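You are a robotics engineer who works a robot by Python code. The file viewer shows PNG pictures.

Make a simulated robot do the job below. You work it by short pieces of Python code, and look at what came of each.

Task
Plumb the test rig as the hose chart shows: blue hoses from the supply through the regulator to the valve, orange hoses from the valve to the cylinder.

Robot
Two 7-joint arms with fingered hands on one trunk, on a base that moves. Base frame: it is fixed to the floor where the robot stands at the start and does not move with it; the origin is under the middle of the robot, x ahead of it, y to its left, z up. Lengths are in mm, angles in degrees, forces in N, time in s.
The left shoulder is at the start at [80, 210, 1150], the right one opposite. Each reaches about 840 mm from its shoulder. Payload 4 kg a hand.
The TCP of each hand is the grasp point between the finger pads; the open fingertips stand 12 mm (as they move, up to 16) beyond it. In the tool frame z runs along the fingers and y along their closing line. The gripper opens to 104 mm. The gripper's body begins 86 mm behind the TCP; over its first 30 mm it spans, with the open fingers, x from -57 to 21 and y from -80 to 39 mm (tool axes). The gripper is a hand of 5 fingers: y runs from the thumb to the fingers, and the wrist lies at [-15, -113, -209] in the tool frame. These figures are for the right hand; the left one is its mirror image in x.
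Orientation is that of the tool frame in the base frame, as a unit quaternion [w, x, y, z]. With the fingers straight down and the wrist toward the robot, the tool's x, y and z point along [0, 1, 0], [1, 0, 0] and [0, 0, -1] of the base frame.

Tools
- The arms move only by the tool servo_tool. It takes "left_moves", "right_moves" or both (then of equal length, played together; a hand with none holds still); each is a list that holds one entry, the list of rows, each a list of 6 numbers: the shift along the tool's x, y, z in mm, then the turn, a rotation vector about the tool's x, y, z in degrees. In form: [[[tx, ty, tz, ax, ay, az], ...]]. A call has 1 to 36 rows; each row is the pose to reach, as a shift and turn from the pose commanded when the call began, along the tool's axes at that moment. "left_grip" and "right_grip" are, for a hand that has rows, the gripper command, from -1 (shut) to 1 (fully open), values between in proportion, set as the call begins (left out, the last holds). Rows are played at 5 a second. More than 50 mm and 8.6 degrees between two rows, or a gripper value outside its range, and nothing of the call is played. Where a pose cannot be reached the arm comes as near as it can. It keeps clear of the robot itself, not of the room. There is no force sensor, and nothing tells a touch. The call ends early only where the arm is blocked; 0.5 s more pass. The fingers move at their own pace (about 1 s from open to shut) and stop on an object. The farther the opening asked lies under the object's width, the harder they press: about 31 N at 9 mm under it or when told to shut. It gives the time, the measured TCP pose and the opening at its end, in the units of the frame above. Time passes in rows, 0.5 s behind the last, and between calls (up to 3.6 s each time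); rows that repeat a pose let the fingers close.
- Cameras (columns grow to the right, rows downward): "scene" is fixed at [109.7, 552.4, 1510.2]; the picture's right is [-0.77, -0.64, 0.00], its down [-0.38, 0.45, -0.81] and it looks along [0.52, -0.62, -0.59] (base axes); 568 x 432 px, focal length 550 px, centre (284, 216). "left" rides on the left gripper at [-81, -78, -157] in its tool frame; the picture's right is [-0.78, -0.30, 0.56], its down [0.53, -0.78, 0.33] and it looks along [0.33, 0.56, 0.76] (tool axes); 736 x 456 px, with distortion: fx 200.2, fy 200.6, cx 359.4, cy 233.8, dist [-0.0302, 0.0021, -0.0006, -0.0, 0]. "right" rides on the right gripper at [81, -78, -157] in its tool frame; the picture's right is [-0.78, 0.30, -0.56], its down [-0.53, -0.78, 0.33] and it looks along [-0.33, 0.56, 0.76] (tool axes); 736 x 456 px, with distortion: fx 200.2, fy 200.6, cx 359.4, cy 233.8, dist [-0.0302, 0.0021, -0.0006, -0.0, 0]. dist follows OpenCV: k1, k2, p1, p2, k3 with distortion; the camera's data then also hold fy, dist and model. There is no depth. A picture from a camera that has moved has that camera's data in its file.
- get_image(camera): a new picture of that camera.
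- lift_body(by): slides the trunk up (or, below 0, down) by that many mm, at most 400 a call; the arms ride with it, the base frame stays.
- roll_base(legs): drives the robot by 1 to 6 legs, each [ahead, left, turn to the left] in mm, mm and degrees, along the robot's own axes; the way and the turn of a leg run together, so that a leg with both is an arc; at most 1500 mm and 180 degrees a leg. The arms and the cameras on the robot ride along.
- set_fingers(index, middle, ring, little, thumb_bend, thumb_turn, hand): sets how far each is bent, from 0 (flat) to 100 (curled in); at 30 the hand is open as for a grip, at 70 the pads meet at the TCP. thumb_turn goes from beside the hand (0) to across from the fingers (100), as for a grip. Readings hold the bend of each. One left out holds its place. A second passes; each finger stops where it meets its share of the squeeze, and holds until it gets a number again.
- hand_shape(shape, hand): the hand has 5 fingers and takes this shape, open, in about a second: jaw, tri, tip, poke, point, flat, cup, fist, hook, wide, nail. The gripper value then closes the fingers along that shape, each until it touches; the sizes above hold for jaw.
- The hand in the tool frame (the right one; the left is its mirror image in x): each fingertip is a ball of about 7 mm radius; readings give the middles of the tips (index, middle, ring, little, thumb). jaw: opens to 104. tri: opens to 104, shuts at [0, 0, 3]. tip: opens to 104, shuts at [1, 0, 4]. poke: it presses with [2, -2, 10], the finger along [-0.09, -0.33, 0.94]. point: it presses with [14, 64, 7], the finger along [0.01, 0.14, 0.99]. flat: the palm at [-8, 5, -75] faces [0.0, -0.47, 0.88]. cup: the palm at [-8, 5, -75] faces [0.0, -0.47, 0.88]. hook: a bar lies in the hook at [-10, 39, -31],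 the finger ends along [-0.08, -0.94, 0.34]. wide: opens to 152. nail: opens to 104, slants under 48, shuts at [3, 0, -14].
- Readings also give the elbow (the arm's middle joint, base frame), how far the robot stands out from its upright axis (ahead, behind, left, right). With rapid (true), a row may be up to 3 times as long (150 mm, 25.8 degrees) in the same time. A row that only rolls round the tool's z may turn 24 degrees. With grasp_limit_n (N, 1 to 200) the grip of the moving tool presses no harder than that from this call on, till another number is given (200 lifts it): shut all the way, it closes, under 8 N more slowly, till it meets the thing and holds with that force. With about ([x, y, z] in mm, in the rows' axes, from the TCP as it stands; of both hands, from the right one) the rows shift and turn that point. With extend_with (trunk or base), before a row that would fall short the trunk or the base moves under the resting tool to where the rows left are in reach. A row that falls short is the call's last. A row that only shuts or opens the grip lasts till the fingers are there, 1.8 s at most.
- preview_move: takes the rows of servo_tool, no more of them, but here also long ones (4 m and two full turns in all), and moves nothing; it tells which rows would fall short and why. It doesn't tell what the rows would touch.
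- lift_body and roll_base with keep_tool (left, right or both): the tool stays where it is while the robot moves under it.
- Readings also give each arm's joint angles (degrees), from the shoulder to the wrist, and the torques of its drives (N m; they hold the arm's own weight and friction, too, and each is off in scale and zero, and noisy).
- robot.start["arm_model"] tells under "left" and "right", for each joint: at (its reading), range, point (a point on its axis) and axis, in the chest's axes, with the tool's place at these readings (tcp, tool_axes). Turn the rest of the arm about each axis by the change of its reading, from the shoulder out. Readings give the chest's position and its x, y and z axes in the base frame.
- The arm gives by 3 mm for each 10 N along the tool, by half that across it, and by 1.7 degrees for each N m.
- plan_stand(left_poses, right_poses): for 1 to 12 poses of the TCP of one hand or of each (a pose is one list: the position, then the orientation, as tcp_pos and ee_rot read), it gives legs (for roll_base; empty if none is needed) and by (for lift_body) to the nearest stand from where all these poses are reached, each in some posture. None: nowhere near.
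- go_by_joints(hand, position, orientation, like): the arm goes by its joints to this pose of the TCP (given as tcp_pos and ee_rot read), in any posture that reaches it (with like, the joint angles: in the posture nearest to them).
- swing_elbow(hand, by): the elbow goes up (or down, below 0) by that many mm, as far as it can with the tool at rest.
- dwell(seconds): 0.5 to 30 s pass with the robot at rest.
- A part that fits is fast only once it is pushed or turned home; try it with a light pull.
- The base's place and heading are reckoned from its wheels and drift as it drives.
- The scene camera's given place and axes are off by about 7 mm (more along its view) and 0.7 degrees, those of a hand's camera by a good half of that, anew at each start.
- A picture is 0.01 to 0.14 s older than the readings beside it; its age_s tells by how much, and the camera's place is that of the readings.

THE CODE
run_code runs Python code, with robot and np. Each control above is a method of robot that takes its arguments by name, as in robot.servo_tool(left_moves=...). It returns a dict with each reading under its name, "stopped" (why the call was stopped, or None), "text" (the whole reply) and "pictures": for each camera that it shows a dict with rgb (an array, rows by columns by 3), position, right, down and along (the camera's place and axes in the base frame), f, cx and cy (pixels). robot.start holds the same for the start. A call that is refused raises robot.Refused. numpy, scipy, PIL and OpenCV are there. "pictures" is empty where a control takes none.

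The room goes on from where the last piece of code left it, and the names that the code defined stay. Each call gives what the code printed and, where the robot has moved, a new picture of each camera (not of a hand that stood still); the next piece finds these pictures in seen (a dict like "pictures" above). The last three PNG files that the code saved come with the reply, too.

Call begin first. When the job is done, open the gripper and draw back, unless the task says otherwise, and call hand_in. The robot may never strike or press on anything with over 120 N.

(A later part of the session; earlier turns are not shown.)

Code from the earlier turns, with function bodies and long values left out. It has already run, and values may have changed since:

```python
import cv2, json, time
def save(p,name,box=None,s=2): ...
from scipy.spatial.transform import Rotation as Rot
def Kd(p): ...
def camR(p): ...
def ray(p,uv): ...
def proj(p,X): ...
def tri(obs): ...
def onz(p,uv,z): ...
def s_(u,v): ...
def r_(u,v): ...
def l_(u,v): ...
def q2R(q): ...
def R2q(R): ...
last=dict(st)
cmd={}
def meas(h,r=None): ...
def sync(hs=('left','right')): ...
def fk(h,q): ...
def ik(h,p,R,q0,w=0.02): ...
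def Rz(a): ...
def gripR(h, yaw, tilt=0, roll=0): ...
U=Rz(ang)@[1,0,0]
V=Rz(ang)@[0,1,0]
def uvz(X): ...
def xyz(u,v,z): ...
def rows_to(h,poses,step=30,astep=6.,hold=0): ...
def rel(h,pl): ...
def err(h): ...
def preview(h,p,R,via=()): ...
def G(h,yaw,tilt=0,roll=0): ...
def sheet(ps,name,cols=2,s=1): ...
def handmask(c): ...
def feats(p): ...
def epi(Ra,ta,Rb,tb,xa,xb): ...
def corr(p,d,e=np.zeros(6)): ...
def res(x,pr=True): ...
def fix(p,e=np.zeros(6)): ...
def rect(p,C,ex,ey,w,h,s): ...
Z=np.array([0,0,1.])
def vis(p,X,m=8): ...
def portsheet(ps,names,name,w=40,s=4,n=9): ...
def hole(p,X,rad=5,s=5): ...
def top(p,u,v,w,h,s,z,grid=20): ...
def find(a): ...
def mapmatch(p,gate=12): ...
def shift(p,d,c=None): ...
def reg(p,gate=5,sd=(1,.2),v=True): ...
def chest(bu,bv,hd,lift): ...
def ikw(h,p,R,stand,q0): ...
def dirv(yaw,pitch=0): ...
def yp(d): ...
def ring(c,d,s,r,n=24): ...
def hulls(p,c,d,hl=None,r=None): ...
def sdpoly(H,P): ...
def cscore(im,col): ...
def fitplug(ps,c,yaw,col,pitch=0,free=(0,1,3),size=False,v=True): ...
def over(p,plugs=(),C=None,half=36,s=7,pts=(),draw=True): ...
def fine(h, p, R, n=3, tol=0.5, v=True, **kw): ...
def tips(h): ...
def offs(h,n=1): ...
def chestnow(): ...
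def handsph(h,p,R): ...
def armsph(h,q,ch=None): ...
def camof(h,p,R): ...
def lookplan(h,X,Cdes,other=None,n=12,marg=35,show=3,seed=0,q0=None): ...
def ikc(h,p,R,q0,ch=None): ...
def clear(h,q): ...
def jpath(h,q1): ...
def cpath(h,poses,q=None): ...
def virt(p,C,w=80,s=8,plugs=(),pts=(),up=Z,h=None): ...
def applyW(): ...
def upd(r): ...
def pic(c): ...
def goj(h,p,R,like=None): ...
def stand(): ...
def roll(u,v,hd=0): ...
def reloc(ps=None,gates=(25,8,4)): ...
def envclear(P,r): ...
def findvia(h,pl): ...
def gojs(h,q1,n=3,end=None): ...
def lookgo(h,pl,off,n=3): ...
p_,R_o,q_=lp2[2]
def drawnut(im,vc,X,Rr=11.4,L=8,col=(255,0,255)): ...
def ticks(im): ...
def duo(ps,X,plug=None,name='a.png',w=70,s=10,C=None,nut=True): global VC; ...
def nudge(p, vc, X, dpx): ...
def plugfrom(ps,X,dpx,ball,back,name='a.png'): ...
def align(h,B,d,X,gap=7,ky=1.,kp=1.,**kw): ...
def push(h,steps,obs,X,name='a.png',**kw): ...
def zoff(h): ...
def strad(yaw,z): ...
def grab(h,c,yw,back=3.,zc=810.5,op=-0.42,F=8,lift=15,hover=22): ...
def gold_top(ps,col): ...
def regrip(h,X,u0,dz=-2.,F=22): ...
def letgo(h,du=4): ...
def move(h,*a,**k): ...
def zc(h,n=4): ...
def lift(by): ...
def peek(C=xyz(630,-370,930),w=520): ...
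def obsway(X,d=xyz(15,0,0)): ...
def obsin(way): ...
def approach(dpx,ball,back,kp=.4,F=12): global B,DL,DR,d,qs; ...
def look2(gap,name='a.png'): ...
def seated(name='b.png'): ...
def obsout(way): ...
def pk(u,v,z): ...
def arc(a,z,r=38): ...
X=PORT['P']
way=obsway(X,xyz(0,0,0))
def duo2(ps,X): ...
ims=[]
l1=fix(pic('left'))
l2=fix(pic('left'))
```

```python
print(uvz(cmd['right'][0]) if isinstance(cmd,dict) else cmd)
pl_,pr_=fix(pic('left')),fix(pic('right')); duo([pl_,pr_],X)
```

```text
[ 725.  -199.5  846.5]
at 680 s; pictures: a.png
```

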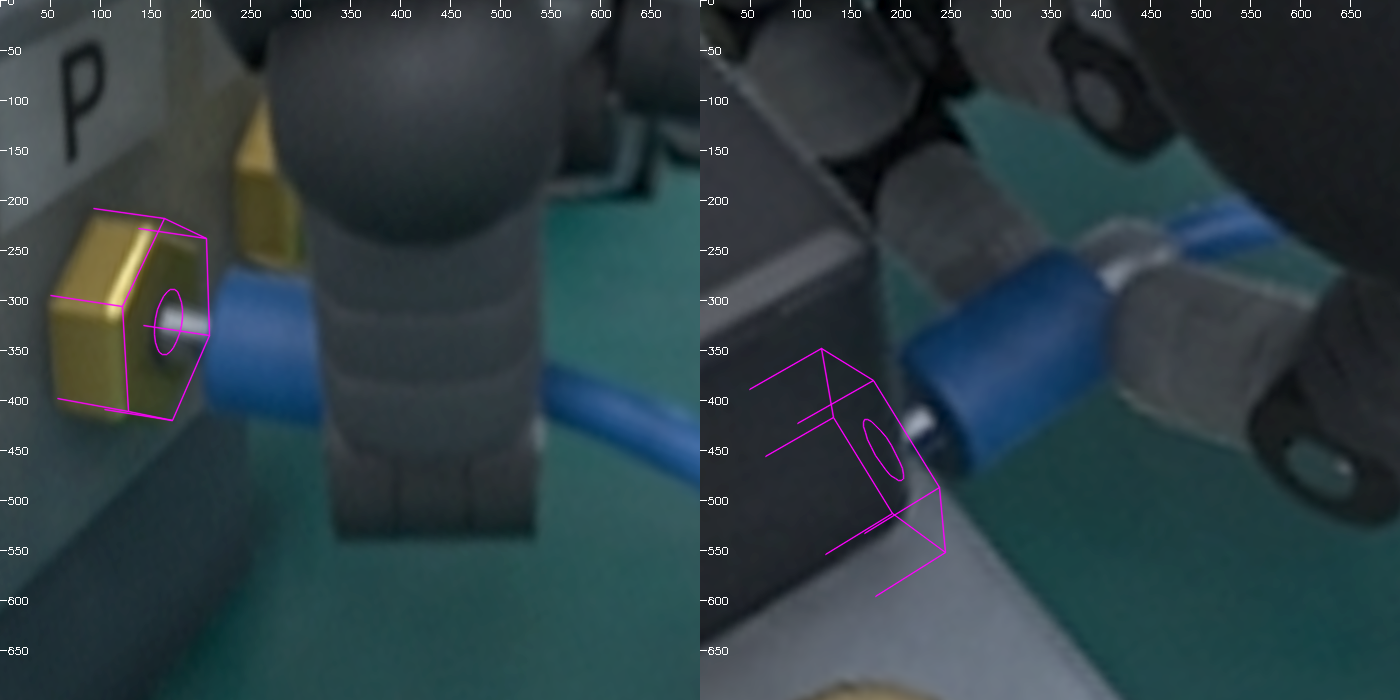

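```python
print(uvz(meas('right')[0]),err('right'),last['right_fingertips'],last['right_joint torques'],last['right_opening'])
print([uvz(t) for t in tips('right')])
import PIL.Image as I
I.fromarray(np.vstack([cv2.resize(pl_['rgb'],None,fx=1.6,fy=1.6),cv2.resize(pr_['rgb'],None,fx=1.6,fy=1.6)])).save('b.png')
I.fromarray(cv2.resize(pic('scene')['rgb'],None,fx=2,fy=2)).save('c.png')
```

```text
[ 714.99 -200.2   845.4 ] (array([-9.35, -3.64, -1.1 ]), array([-0.11,  0.06, -0.34])) [[4.1, 8.9, -12.8], [-7.8, -2.4, -59.0], [-24.9, -4.7, -65.3], [-36.6, -5.0, -71.6], [-1.8, -12.6, -15.1]] [-5.38, 19.79, 5.83, -3.11, -3.16, 3.89, 0.61] 5.8
[array([ 721.05, -208.27,  857.97]), array([ 709.4 , -199.05,  904.69]), array([ 692.43, -199.62,  911.71]), array([ 681.12, -201.27,  918.49]), array([ 711.76, -188.05,  860.63])]
at 680 s; pictures: b.png, c.png
```

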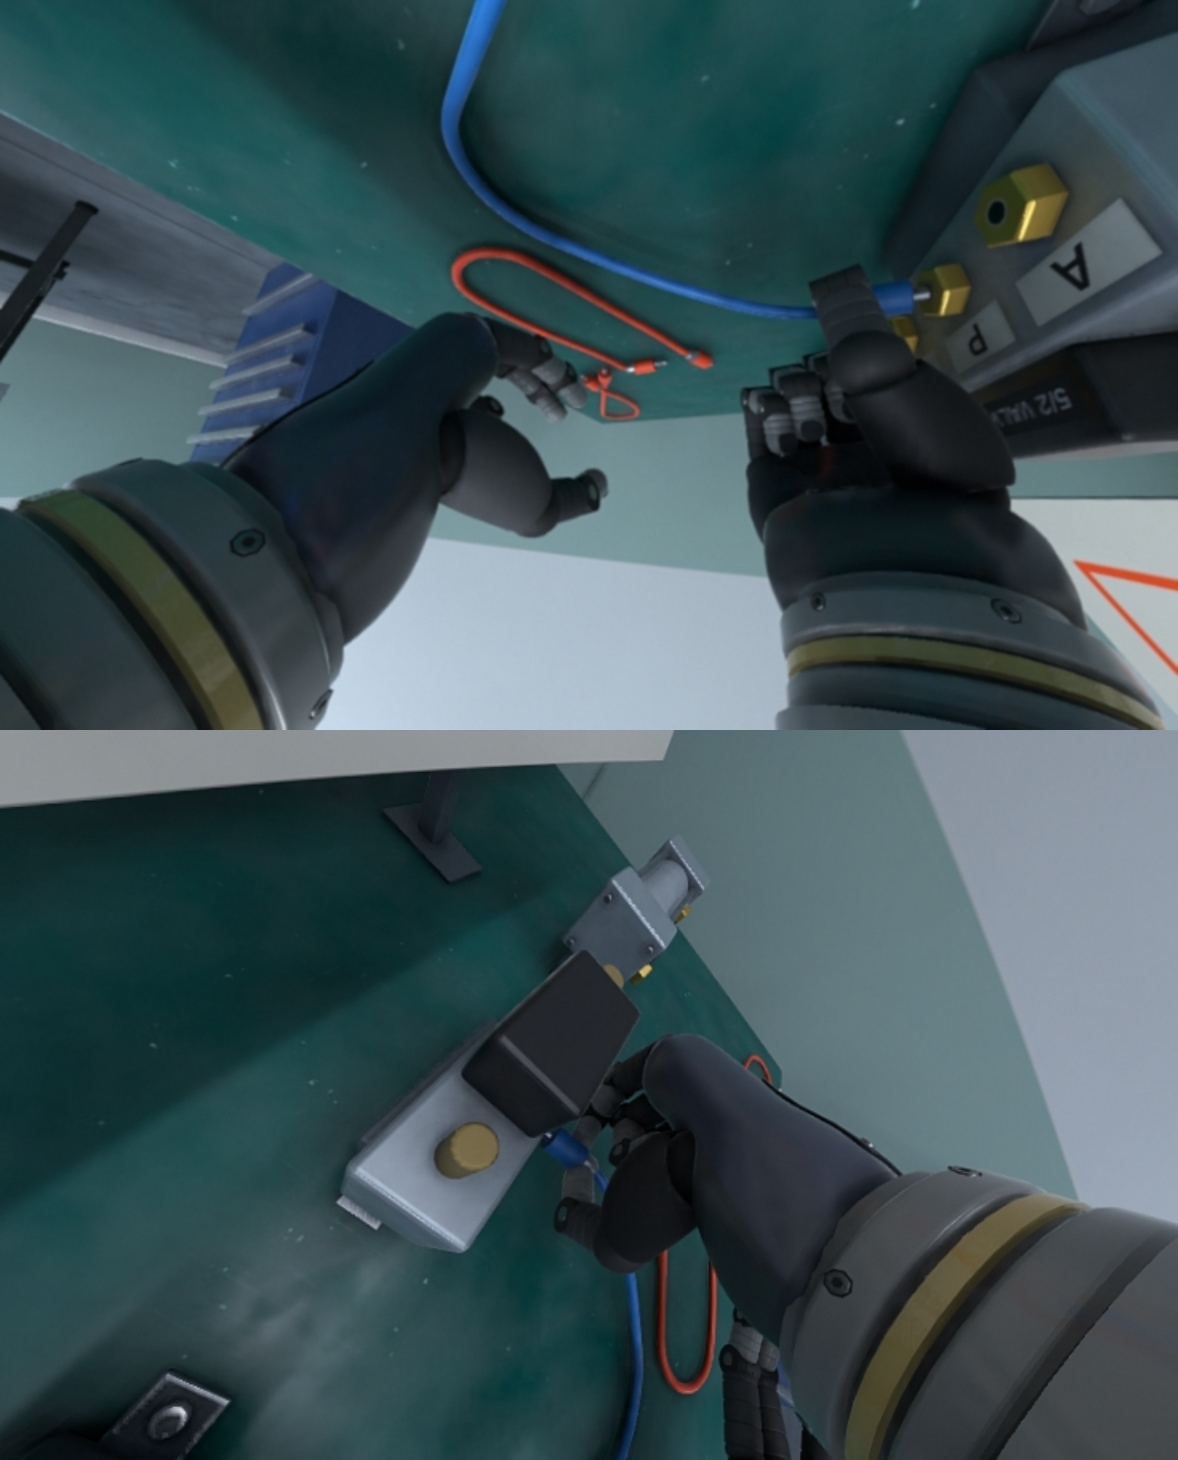

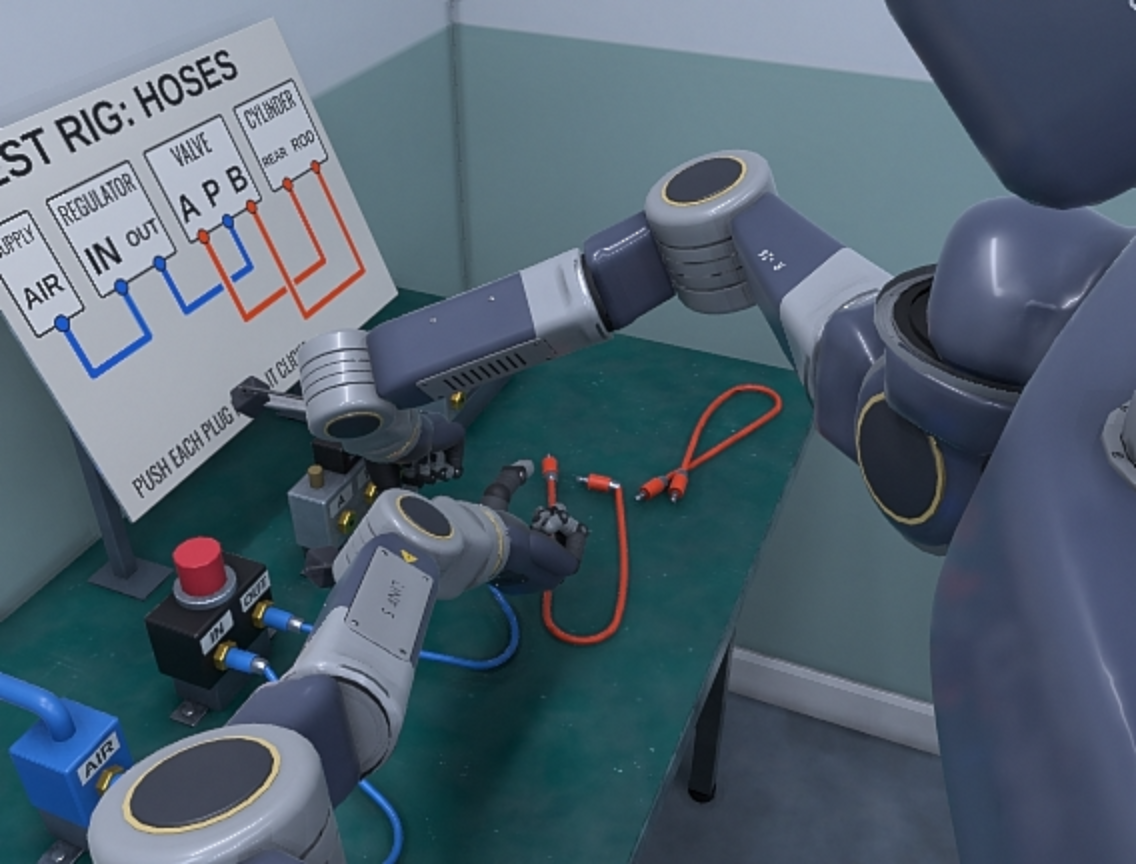

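```python
move('right',cmd['right'][0]-U*9,step=2,hold=1)
move('right',grip=-0.4,hold=4)
move('right',cmd['right'][0]-U*15+Z*55,step=8,hold=1,via=[(cmd['right'][0]+Z*30-U*2,cmd['right'][1])])
pl_,pr_=fix(pic('left')),fix(pic('right')); duo([pl_,pr_],X)
```

```text
right at [ 713.15 -201.1   844.4 ] err [-2.85 -1.6  -2.1 ] [ 0.03 -0.03 -0.23] open 5.6 q [47, 84, -112, 71, 57, -83, 114]
right at [ 714.59 -199.45  845.6 ] err [-1.41  0.05 -0.9 ] [-0.08 -0.05 -0.12] open 31.4 q [47, 84, -112, 71, 57, -82, 114]
right at [ 700.16 -200.5   900.5 ] err [-0.84 -1.   -1.  ] [ 0.06 -0.14 -0.12] open 31.4 q [51, 91, -108, 79, 61, -88, 113]
at 685 s; pictures: scene, right, a.png
```

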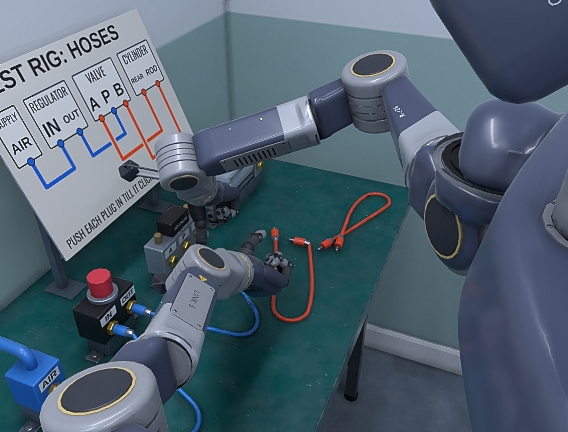

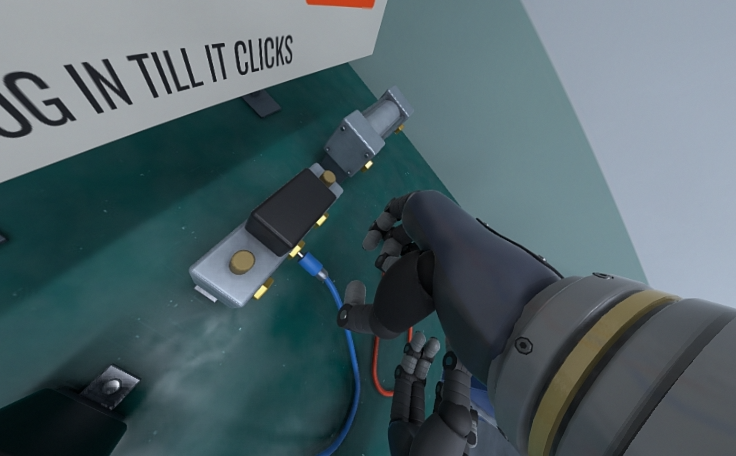

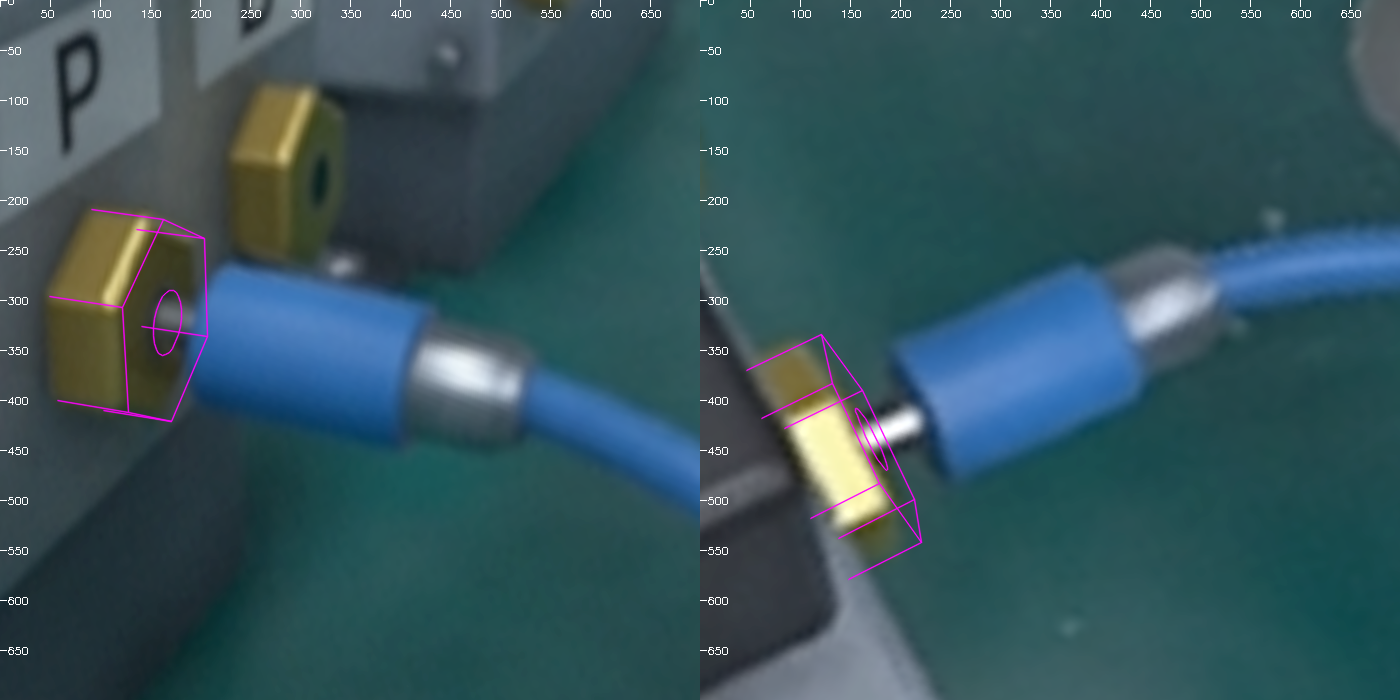

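```python
move('right',xyz(695,-197,920),G('right',-2),step=10,hold=1)
upd(robot.hand_shape(shape='tri',hand='right'))
move('right',grip=-0.5,hold=5)
move('right',xyz(717.5,-197.5,885),step=8,hold=1)
pl_,pr_=fix(pic('left')),fix(pic('right')); duo([pl_,pr_],X,name='b.png')
move('right',xyz(717.5,-197.5,863),step=5,hold=2)
print([uvz(t) for t in tips('right')])
pl_,pr_=fix(pic('left')),fix(pic('right')); duo([pl_,pr_],X)
```

```text
right at [ 692.79 -197.95  918.4 ] err [-2.21 -0.95 -1.6 ] [ 0.31  0.27 -0.08] open 31.4 q [50, 91, -106, 77, 63, -95, 123]
right at [ 692.69 -197.92  918.6 ] err [-2.31 -0.92 -1.4 ] [ 0.31  0.27 -0.08] open 26.7 q [50, 91, -106, 77, 63, -95, 122]
right at [ 716.99 -199.13  884.1 ] err [-0.51 -1.63 -0.9 ] [-0.02  0.11  0.03] open 26.7 q [45, 86, -107, 69, 60, -91, 121]
right at [ 716.49 -198.35  861.3 ] err [-1.01 -0.85 -1.7 ] [-0.02  0.11  0.03] open 26.7 q [44, 85, -109, 67, 60, -89, 122]
[array([ 724.71, -218.25,  857.08]), array([ 707.3 , -218.15,  857.11]), array([ 692.27, -190.13,  916.55]), array([ 682.02, -188.88,  922.97]), array([ 716.67, -178.55,  858.11])]
at 693 s; pictures: scene, right, b.png, a.png
```

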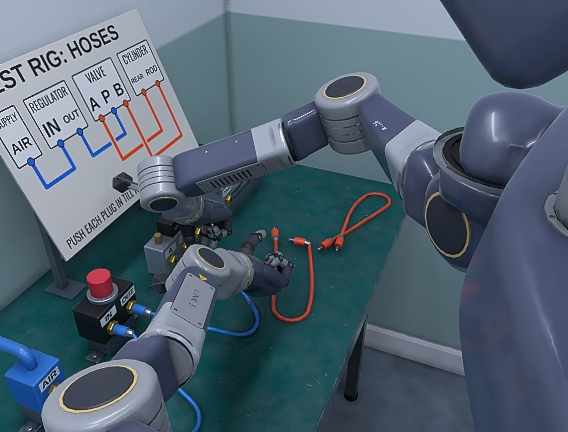

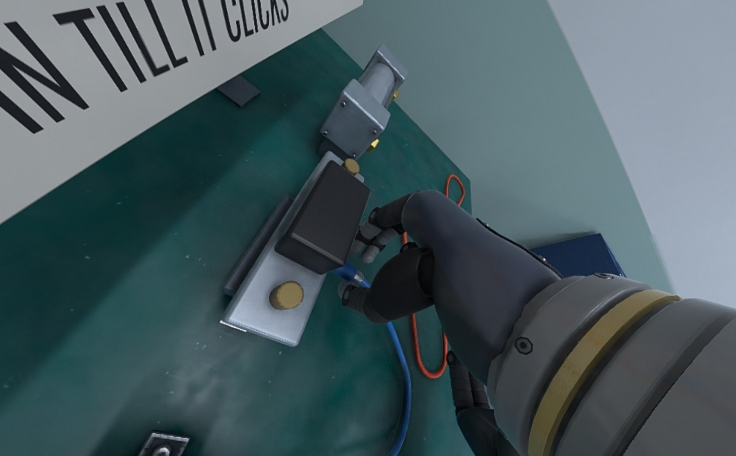

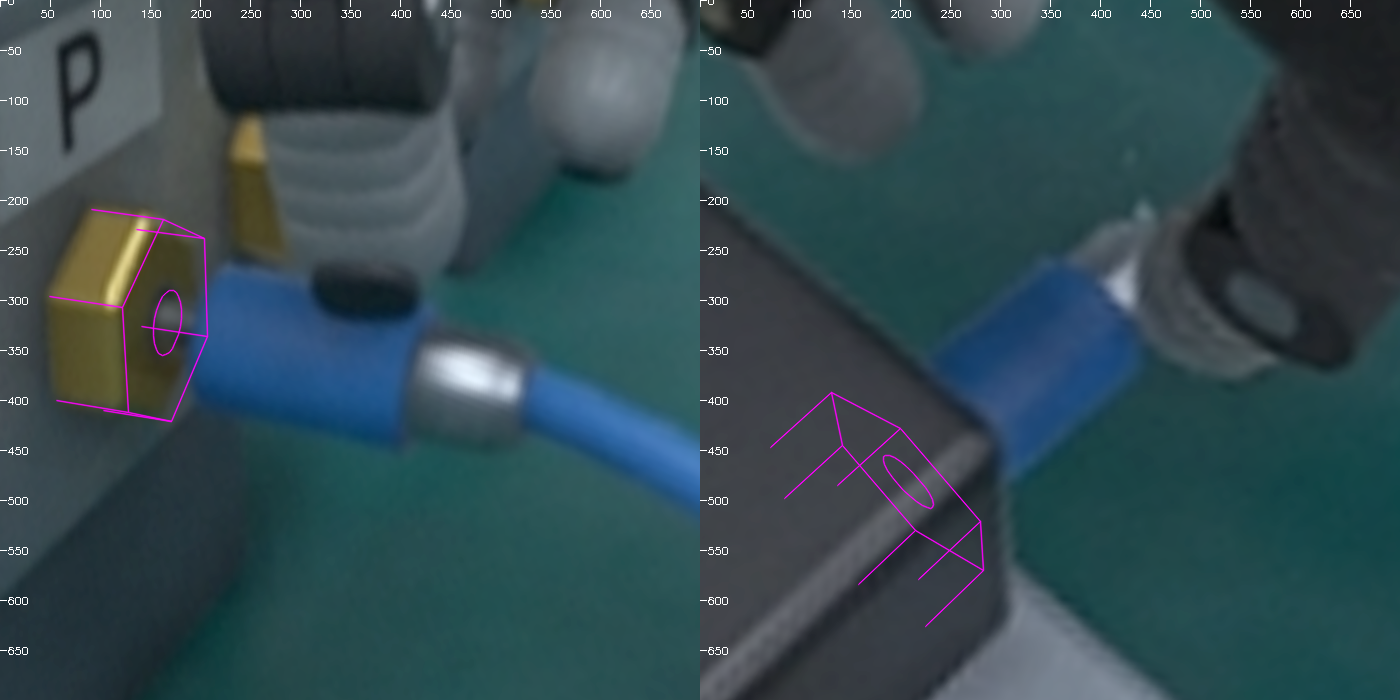

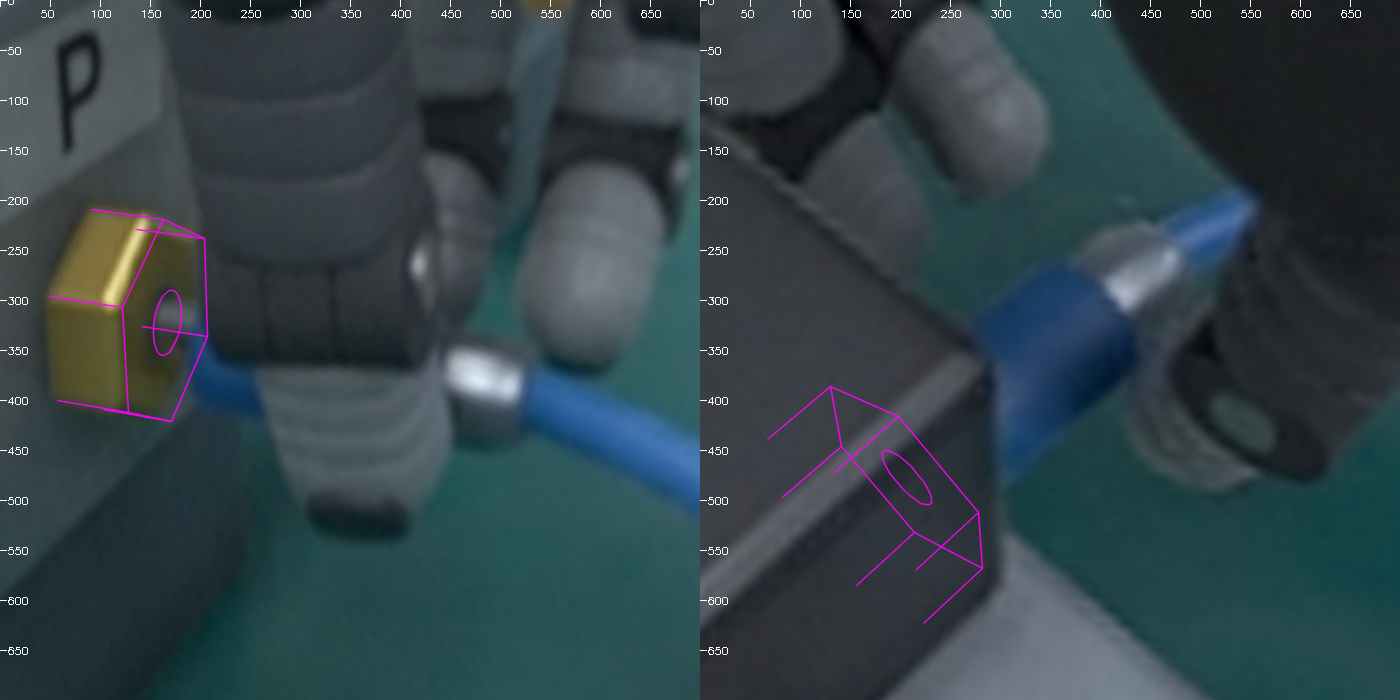

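```python
move('right',xyz(718.5,-197,863),step=3,hold=1)
move('right',grip=-1,hold=6,grasp_limit_n=22)
print(last['right_fingertips'],last['right_joint torques'])
push('right',[0,3,3,3,2,2],'left',X)
```

```text
right at [ 718.1  -198.21  860.6 ] err [-0.4  -1.21 -2.4 ] [-0.02  0.11  0.03] open 26.7 q [44, 84, -109, 67, 60, -89, 122]
right at [ 717.85 -198.35  861.  ] err [-0.65 -1.35 -2.  ] [-0.02  0.11 -0.08] open 0.8 q [44, 84, -109, 67, 60, -89, 122]
[[8.1, 5.9, 4.9], [-7.7, 4.6, 5.8], [-25.6, -5.2, -64.8], [-37.2, -5.5, -70.8], [-0.2, -17.9, 3.6]] [-1.32, 14.65, 2.47, 0.05, -0.71, -0.07, 0.17]
[ 718.5 -197.   863. ] err [-1.86 -2.23  0.  ] [-0.14  0.21 -0.08] open 0.0 [-2.01, 15.41, 3.11, 1.09, -0.88, 0.77, 0.28]
[ 721.5 -197.   863. ] err [-3.56 -2.11 -1.2 ] [-0.27  0.31 -0.08] open 0.0 [-3.98, 15.53, 4.24, 0.61, -1.27, 1.94, 0.37]
[ 724.5 -197.   863. ] err [-5.31 -2.8  -2.  ] [-0.31  0.54 -0.31] open 0.0 [-5.95, 16.31, 4.51, -0.25, -1.55, 2.93, 0.4]
[ 727.5 -197.   863. ] err [-7.7  -1.83 -2.2 ] [-0.45  0.75 -0.42] open 0.0 [-7.22, 17.24, 5.2, -0.38, -2.01, 4.33, 0.51]
[ 729.5 -197.   863. ] err [-10.02  -2.89  -1.7 ] [-0.45  0.75 -0.42] open 0.0 [-7.42, 18.59, 5.96, 0.06, -2.2, 4.65, 0.6]
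[ 731.5 -197.   863. ] err [-9.93 -3.21 -2.  ] [-0.47  0.86 -0.42] open 0.0 [-9.03, 19.03, 6.39, -0.19, -2.25, 5.23, 0.67]
at 701 s; pictures: scene, right, a.png
```

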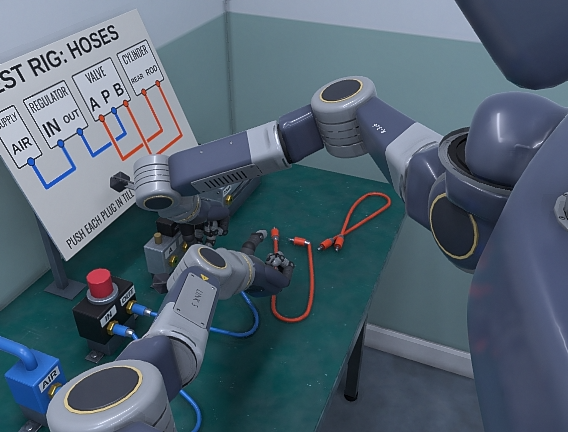

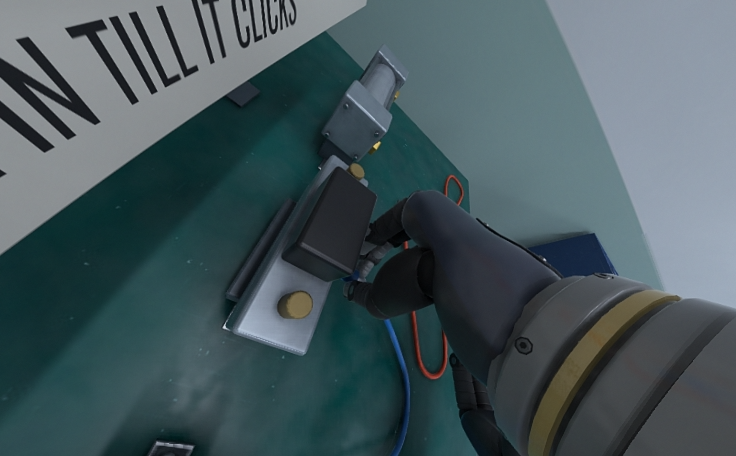

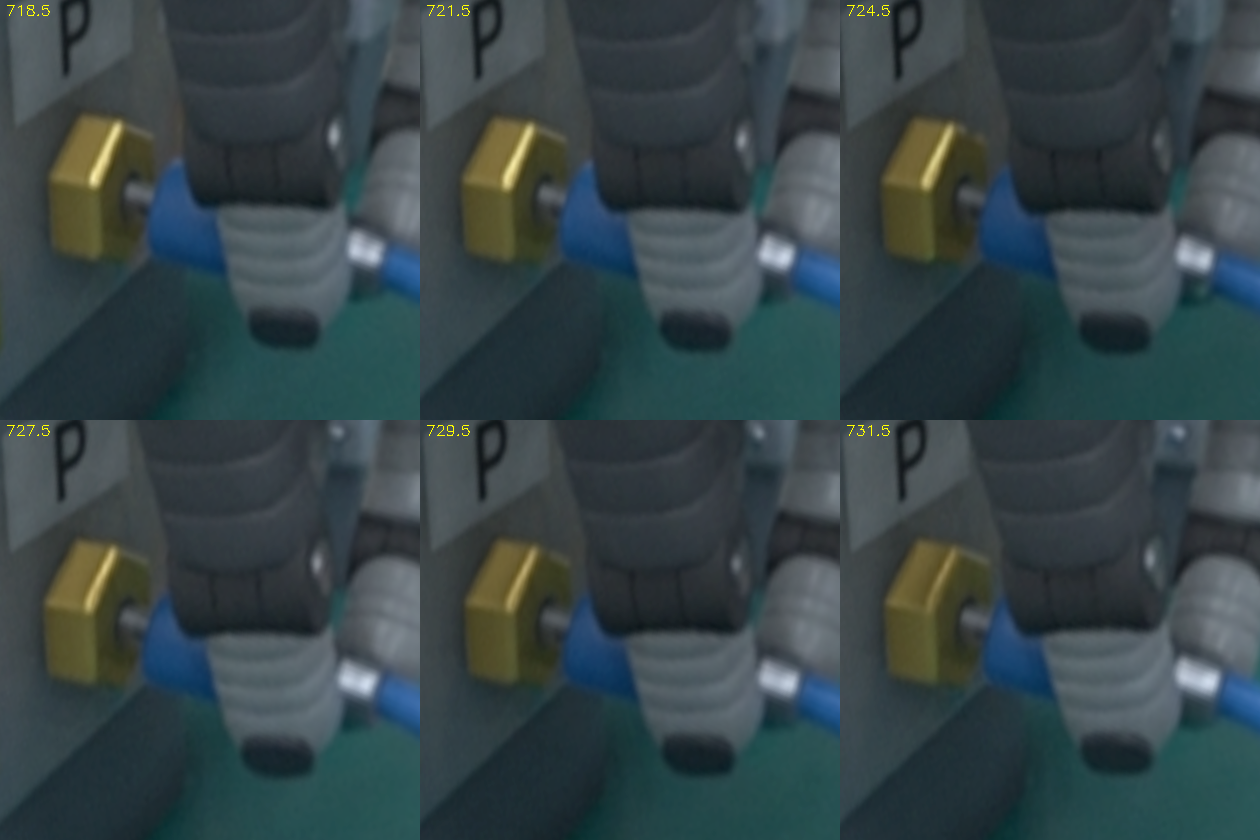

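```python
def jac(h,P=None):
    q=np.array(last[h+'_joint angles'],float);c,C=chestnow();p0,R0,_=fk(h,q);J=np.zeros((6,7))
    for i in range(7):
        d=q.copy();d[i]+=.01;p,R,_=fk(h,d)
        J[:3,i]=C@(p-p0)/np.radians(.01)/1000;J[3:,i]=C@Rot.from_matrix(R@R0.T).as_rotvec()/np.radians(.01)
    return J
def force(h,t0,t1=None,w=np.array([.3,.3,.5,.5,1.5,1.5,2])):
    t1=np.array(last[h+'_joint torques']) if t1 is None else np.array(t1);dt=t1-np.array(t0);J=jac(h)[:3]
    F=np.linalg.lstsq(J.T*w[:,None],dt*w,rcond=None)[0]
    return np.round([F@U,F@V,F[2]],1),np.round(dt-J.T@F,2)
J=jac('right');print(np.round(np.array([U@J[:3],V@J[:3],J[2]]),3))
t0=[-1.32, 14.65, 2.47, 0.05, -0.71, -0.07, 0.17]
for t in [[-2.01, 15.41, 3.11, 1.09, -0.88, 0.77, 0.28],[-3.98, 15.53, 4.24, 0.61, -1.27, 1.94, 0.37],[-5.95, 16.31, 4.51, -0.25, -1.55, 2.93, 0.4],[-7.22, 17.24, 5.2, -0.38, -2.01, 4.33, 0.51],[-9.03, 19.03, 6.39, -0.19, -2.25, 5.23, 0.67]]:
    print(force('right',t0,t))
print(last['right_fingertips'])
```

```text
[[-0.2   0.25  0.2  -0.06 -0.11  0.21  0.04]
 [-0.47 -0.22  0.2   0.34  0.18  0.1  -0.01]
 [-0.    0.49  0.16 -0.04 -0.1  -0.05  0.01]]
(array([3.2, 1.4, 0.1]), array([ 0.64,  0.22, -0.3 ,  0.76, -0.06,  0.03,  0.02]))
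(array([ 8.4,  2. , -1.1]), array([-0.03, -0.23, -0.11,  0.38, -0.09,  0.  , -0.06]))
(array([12.8,  1.8, -2.9]), array([-1.17,  0.27, -0.41, -0.24, -0.04,  0.01, -0.17]))
(array([18.9,  2. , -4.8]), array([-1.14,  0.65, -0.65, -0.12, -0.04,  0.04, -0.25]))
(array([22.7,  3.8, -3. ]), array([-1.34,  1.04, -0.85, -0.21,  0.  ,  0.05, -0.22]))
[[11.2, 5.5, 4.8], [-9.3, 3.6, 5.8], [-25.6, -5.2, -64.8], [-37.2, -5.5, -70.8], [-4.1, -17.8, 3.6]]
at 701 s; pictures: none, as the robot has not moved
```

```python
def wig(h,offs,obs,X,t0,name='a.png'):
    ims=[];p0=cmd[h][0].copy()
    for o in offs:
        move(h,p0+xyz(*o),step=1.5,hold=1,quiet=True)
        q=fix(pic(obs));im=virt(q,X-U*12,60,7);cv2.putText(im,str(uvz(cmd[h][0])),(5,15),0,.5,(255,255,0));ims.append(im)
        print(uvz(cmd[h][0]),'meas',uvz(meas(h)[0]),'F',force(h,t0)[0],last[h+'_joint torques'][5])
    sheet(ims,name,cols=min(3,len(ims)))
wig('right',[(0,-1.5,1),(0,-3,2),(0,-3,4),(0,-1,4),(0,-3,0),(0,-2,2)],'left',X,t0)
```

```text
[ 731.5 -198.5  864. ] meas [ 721.72 -201.09  861.  ] F [21.2  2.3 -2.1] 4.81
[ 731.5 -200.   865. ] meas [ 722.89 -201.03  862.2 ] F [19.4  3.7  2.5] 4.33
[ 731.5 -200.   867. ] meas [ 723.57 -201.55  863.6 ] F [18.1  3.4  2.7] 3.99
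[ 731.5 -198.   867. ] meas [ 726.36 -200.62  863.7 ] F [16.3  4.7  4.7] 3.64
[ 731.5 -200.   863. ] meas [ 724.27 -202.7   862.1 ] F [16.7  1.7 -3.6] 3.78
[ 731.5 -199.   865. ] meas [ 726.91 -199.84  862.4 ] F [12.5  2.4 -1.3] 2.9
at 705 s; pictures: scene, right, a.png
```

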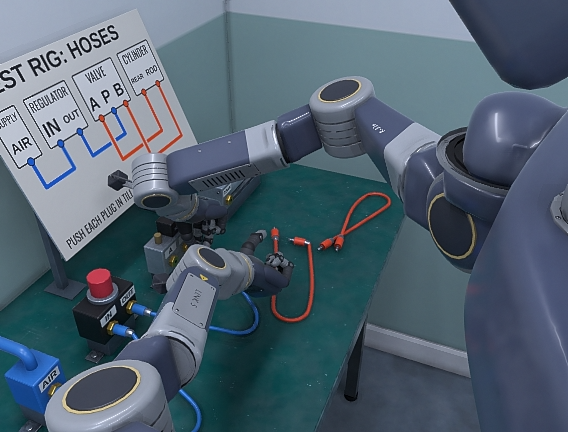

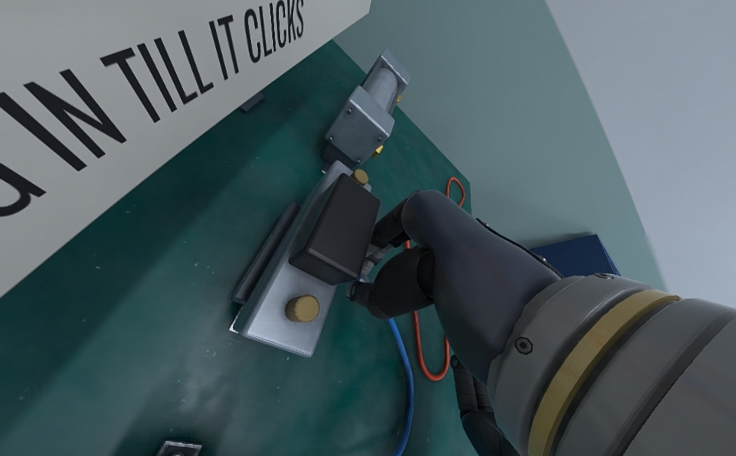

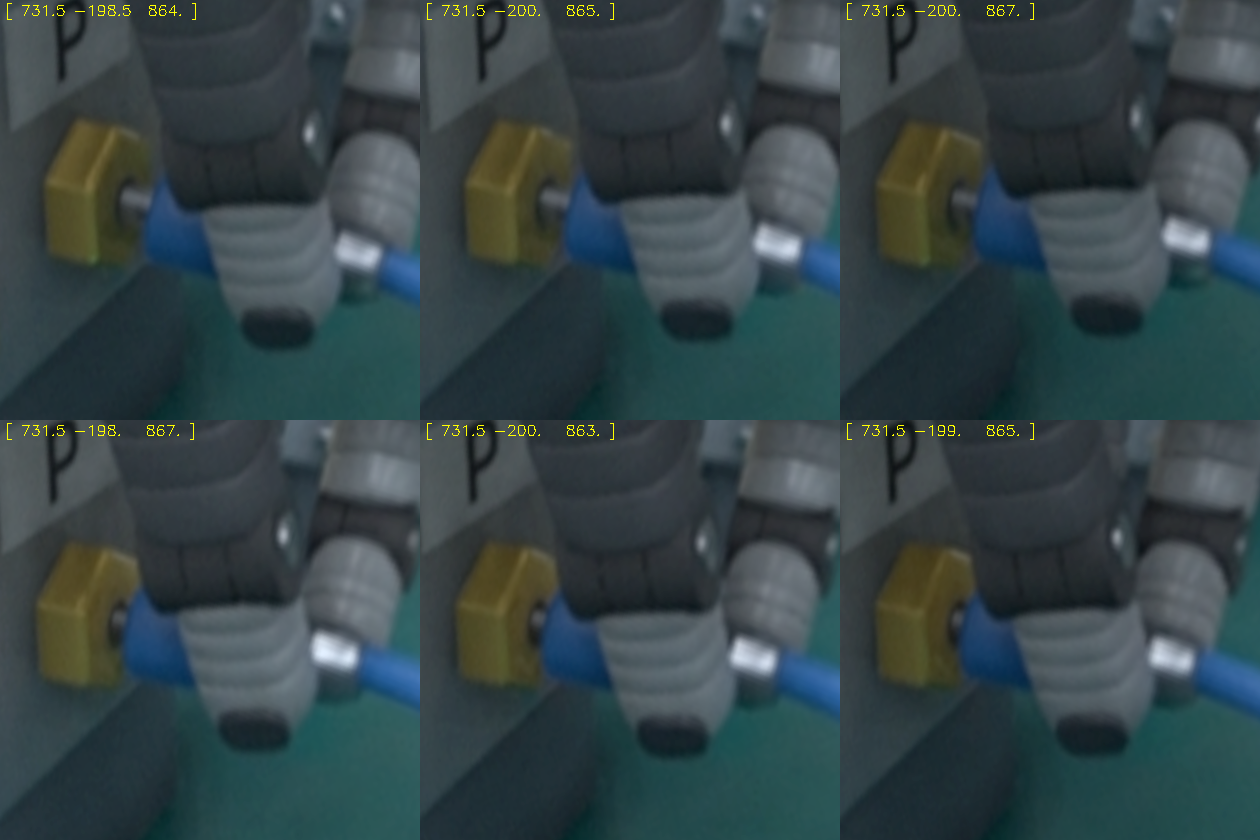

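```python
move('right',xyz(726.5,-198,865),step=2,hold=1,quiet=True)
regrip('right',X,719.5,dz=-1)
t0=last['right_joint torques']
wig('right',[(0,0,0),(3,0,1),(6,0,1),(8,0,2),(10,0,2),(11,0,1)],'left',X,t0)
```

```text
right at [ 717.75 -200.41  861.3 ] err [-1.75 -2.41 -2.7 ] [-0.27  0.31 -0.19] open 0.1 q [44, 84, -108, 66, 59, -89, 122]
[[8.9, 4.1, 5.6], [-7.3, 2.5, 3.5], [-25.1, -5.2, -65.2], [-36.6, -5.9, -70.2], [0.6, -16.9, 2.8]] [-3.49, 16.48, 4.04, 0.38, -1.19, 1.0, 0.28]
[ 719.5 -198.   864. ] meas [ 717.9  -200.24  861.3 ] F [-0.5 -0.1 -0.1] 0.91
[ 722.5 -198.   865. ] meas [ 718.51 -199.28  861.1 ] F [3.5 0.6 1.7] 1.71
[ 725.5 -198.   865. ] meas [ 721.34 -199.93  862.  ] F [5.4 0.5 1.3] 2.13
[ 727.5 -198.   866. ] meas [ 722.41 -200.88  862.1 ] F [7.5 1.7 1.8] 2.67
[ 729.5 -198.   866. ] meas [ 722.89 -201.03  861.9 ] F [10.5  2.   0.4] 3.43
[ 730.5 -198.   865. ] meas [ 722.9  -201.34  861.5 ] F [12.4  3.7  1.8] 3.95
at 716 s; pictures: scene, right, a.png
```

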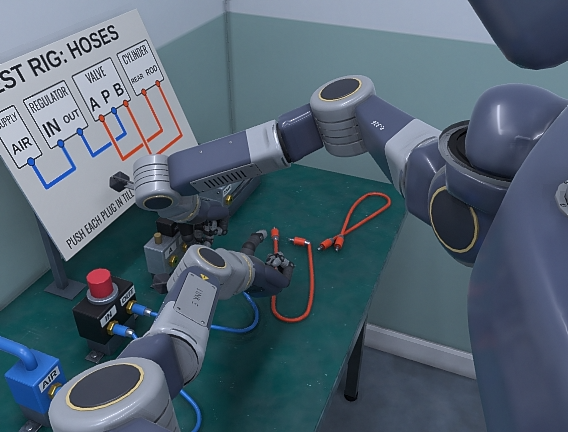

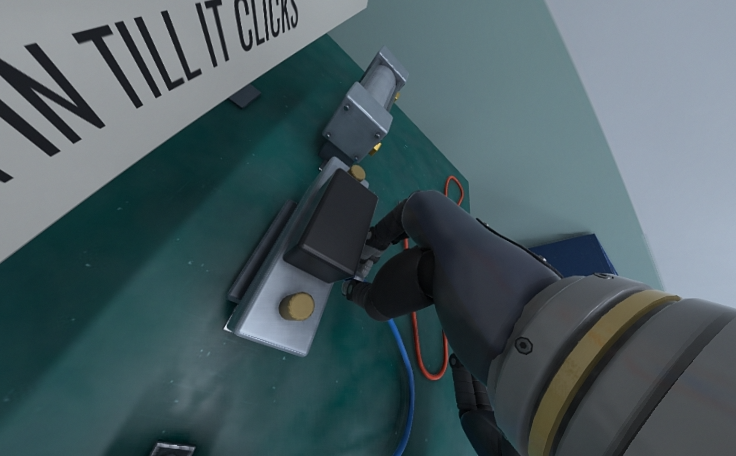

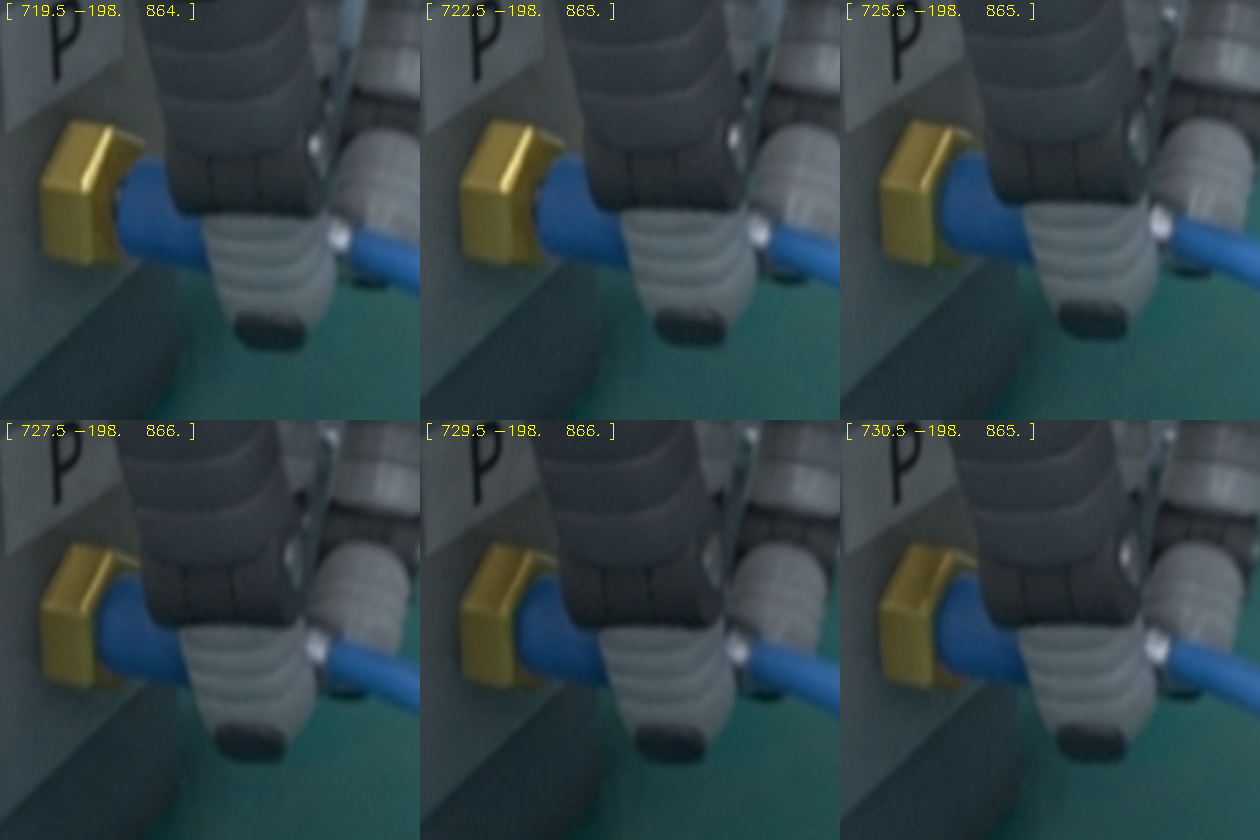

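```python
push('right',[-9,-3,-2],'left',X)
letgo('right');seated()
```

```text
[ 721.5 -198.   865. ] err [-0.46 -2.57 -2.5 ] [-0.39  0.29 -0.31] open 0.1 [-2.16, 17.43, 3.92, 1.61, -0.83, 0.01, 0.24]
[ 718.5 -198.   865. ] err [ 1.48 -1.94 -3.2 ] [-0.24  0.08 -0.08] open 0.1 [-0.28, 14.6, 2.52, 2.31, -0.17, -1.21, 0.08]
[ 716.5 -198.   865. ] err [ 2.91 -0.72 -4.2 ] [-0.11 -0.02 -0.08] open 0.1 [0.14, 14.34, 2.0, 2.93, 0.08, -2.1, 0.02]
right at [ 700.58 -198.43  899.8 ] err [ 0.08 -0.43 -0.2 ] [-0.13  0.1   0.05] open 27.0 q [48, 87, -107, 74, 60, -93, 123]
at 723 s; pictures: scene, right, a.png, b.png
```

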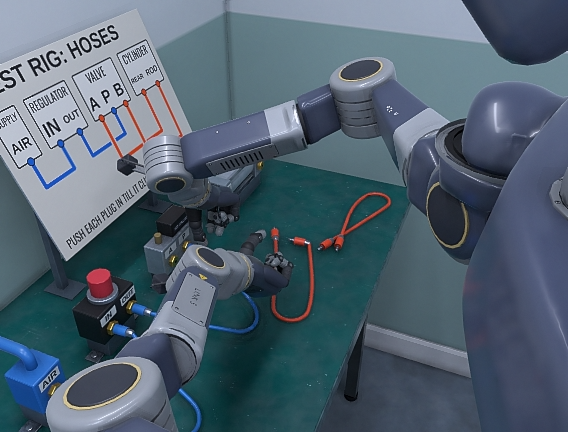

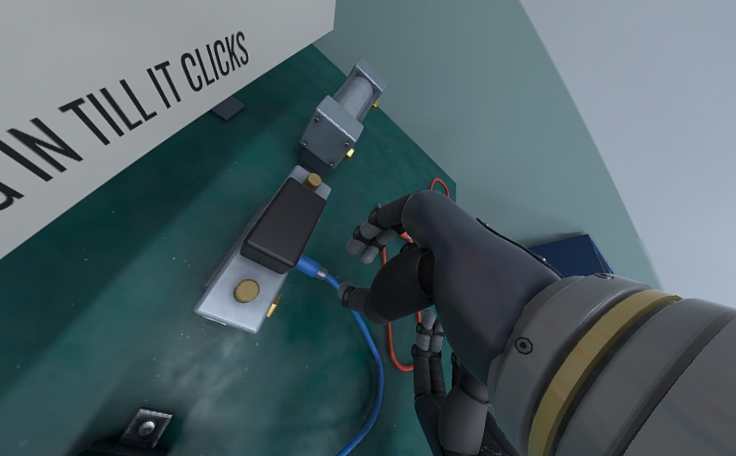

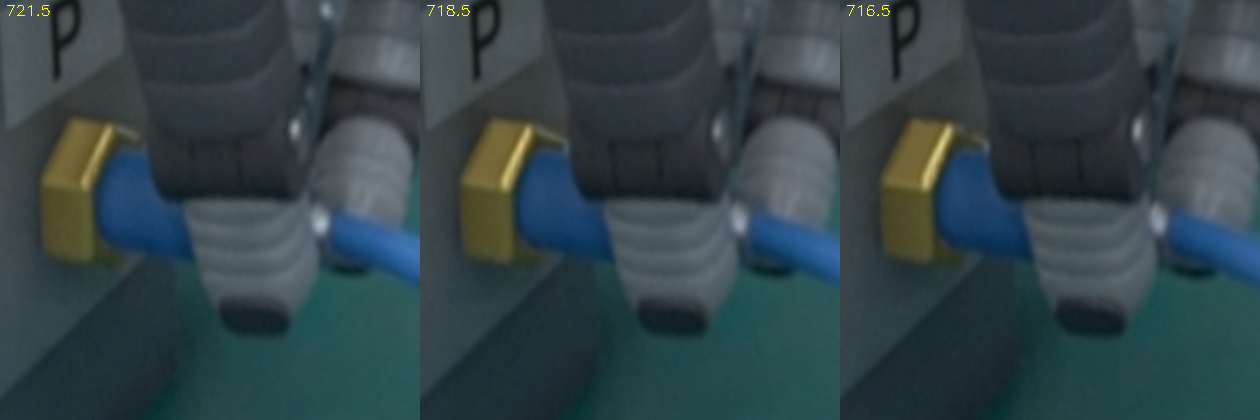

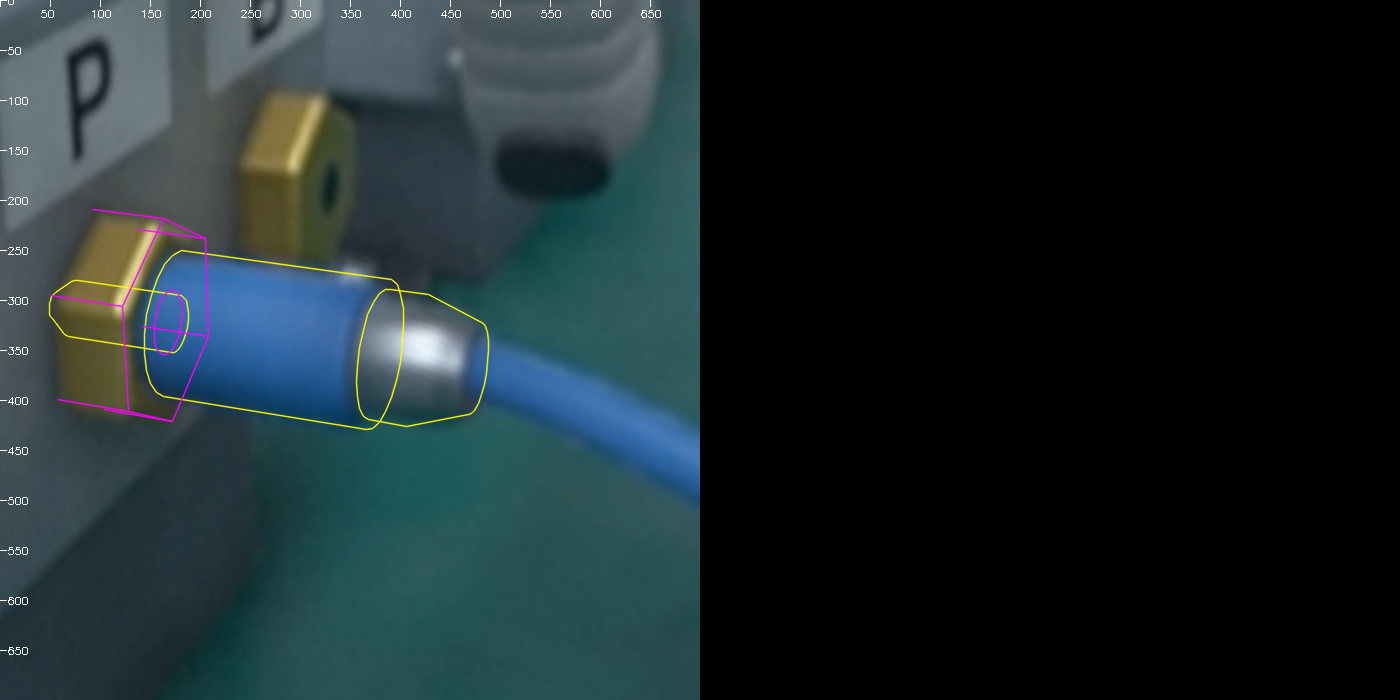

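```python
obsout(way)
move('left',xyz(560,218+300,1200),R_o,step=35)
move('right',xyz(610,-170,1000),G('right',-2),step=20)
print(stand())
```

```text
left at [ 560.57  517.99 1200.6 ] err [ 0.57 -0.01  0.6 ] [-0.09 -0.04  0.02] open 35.9 q [80, 93, -75, 74, -30, 111, -56]
right at [ 610.47 -170.64  997.5 ] err [ 0.47 -0.64 -2.5 ] [-0.24  0.08  0.05] open 27.0 q [60, 100, -99, 100, 70, -104, 131]
[164.   214.04   1.1 ]
at 732 s; pictures: scene, right, left
```

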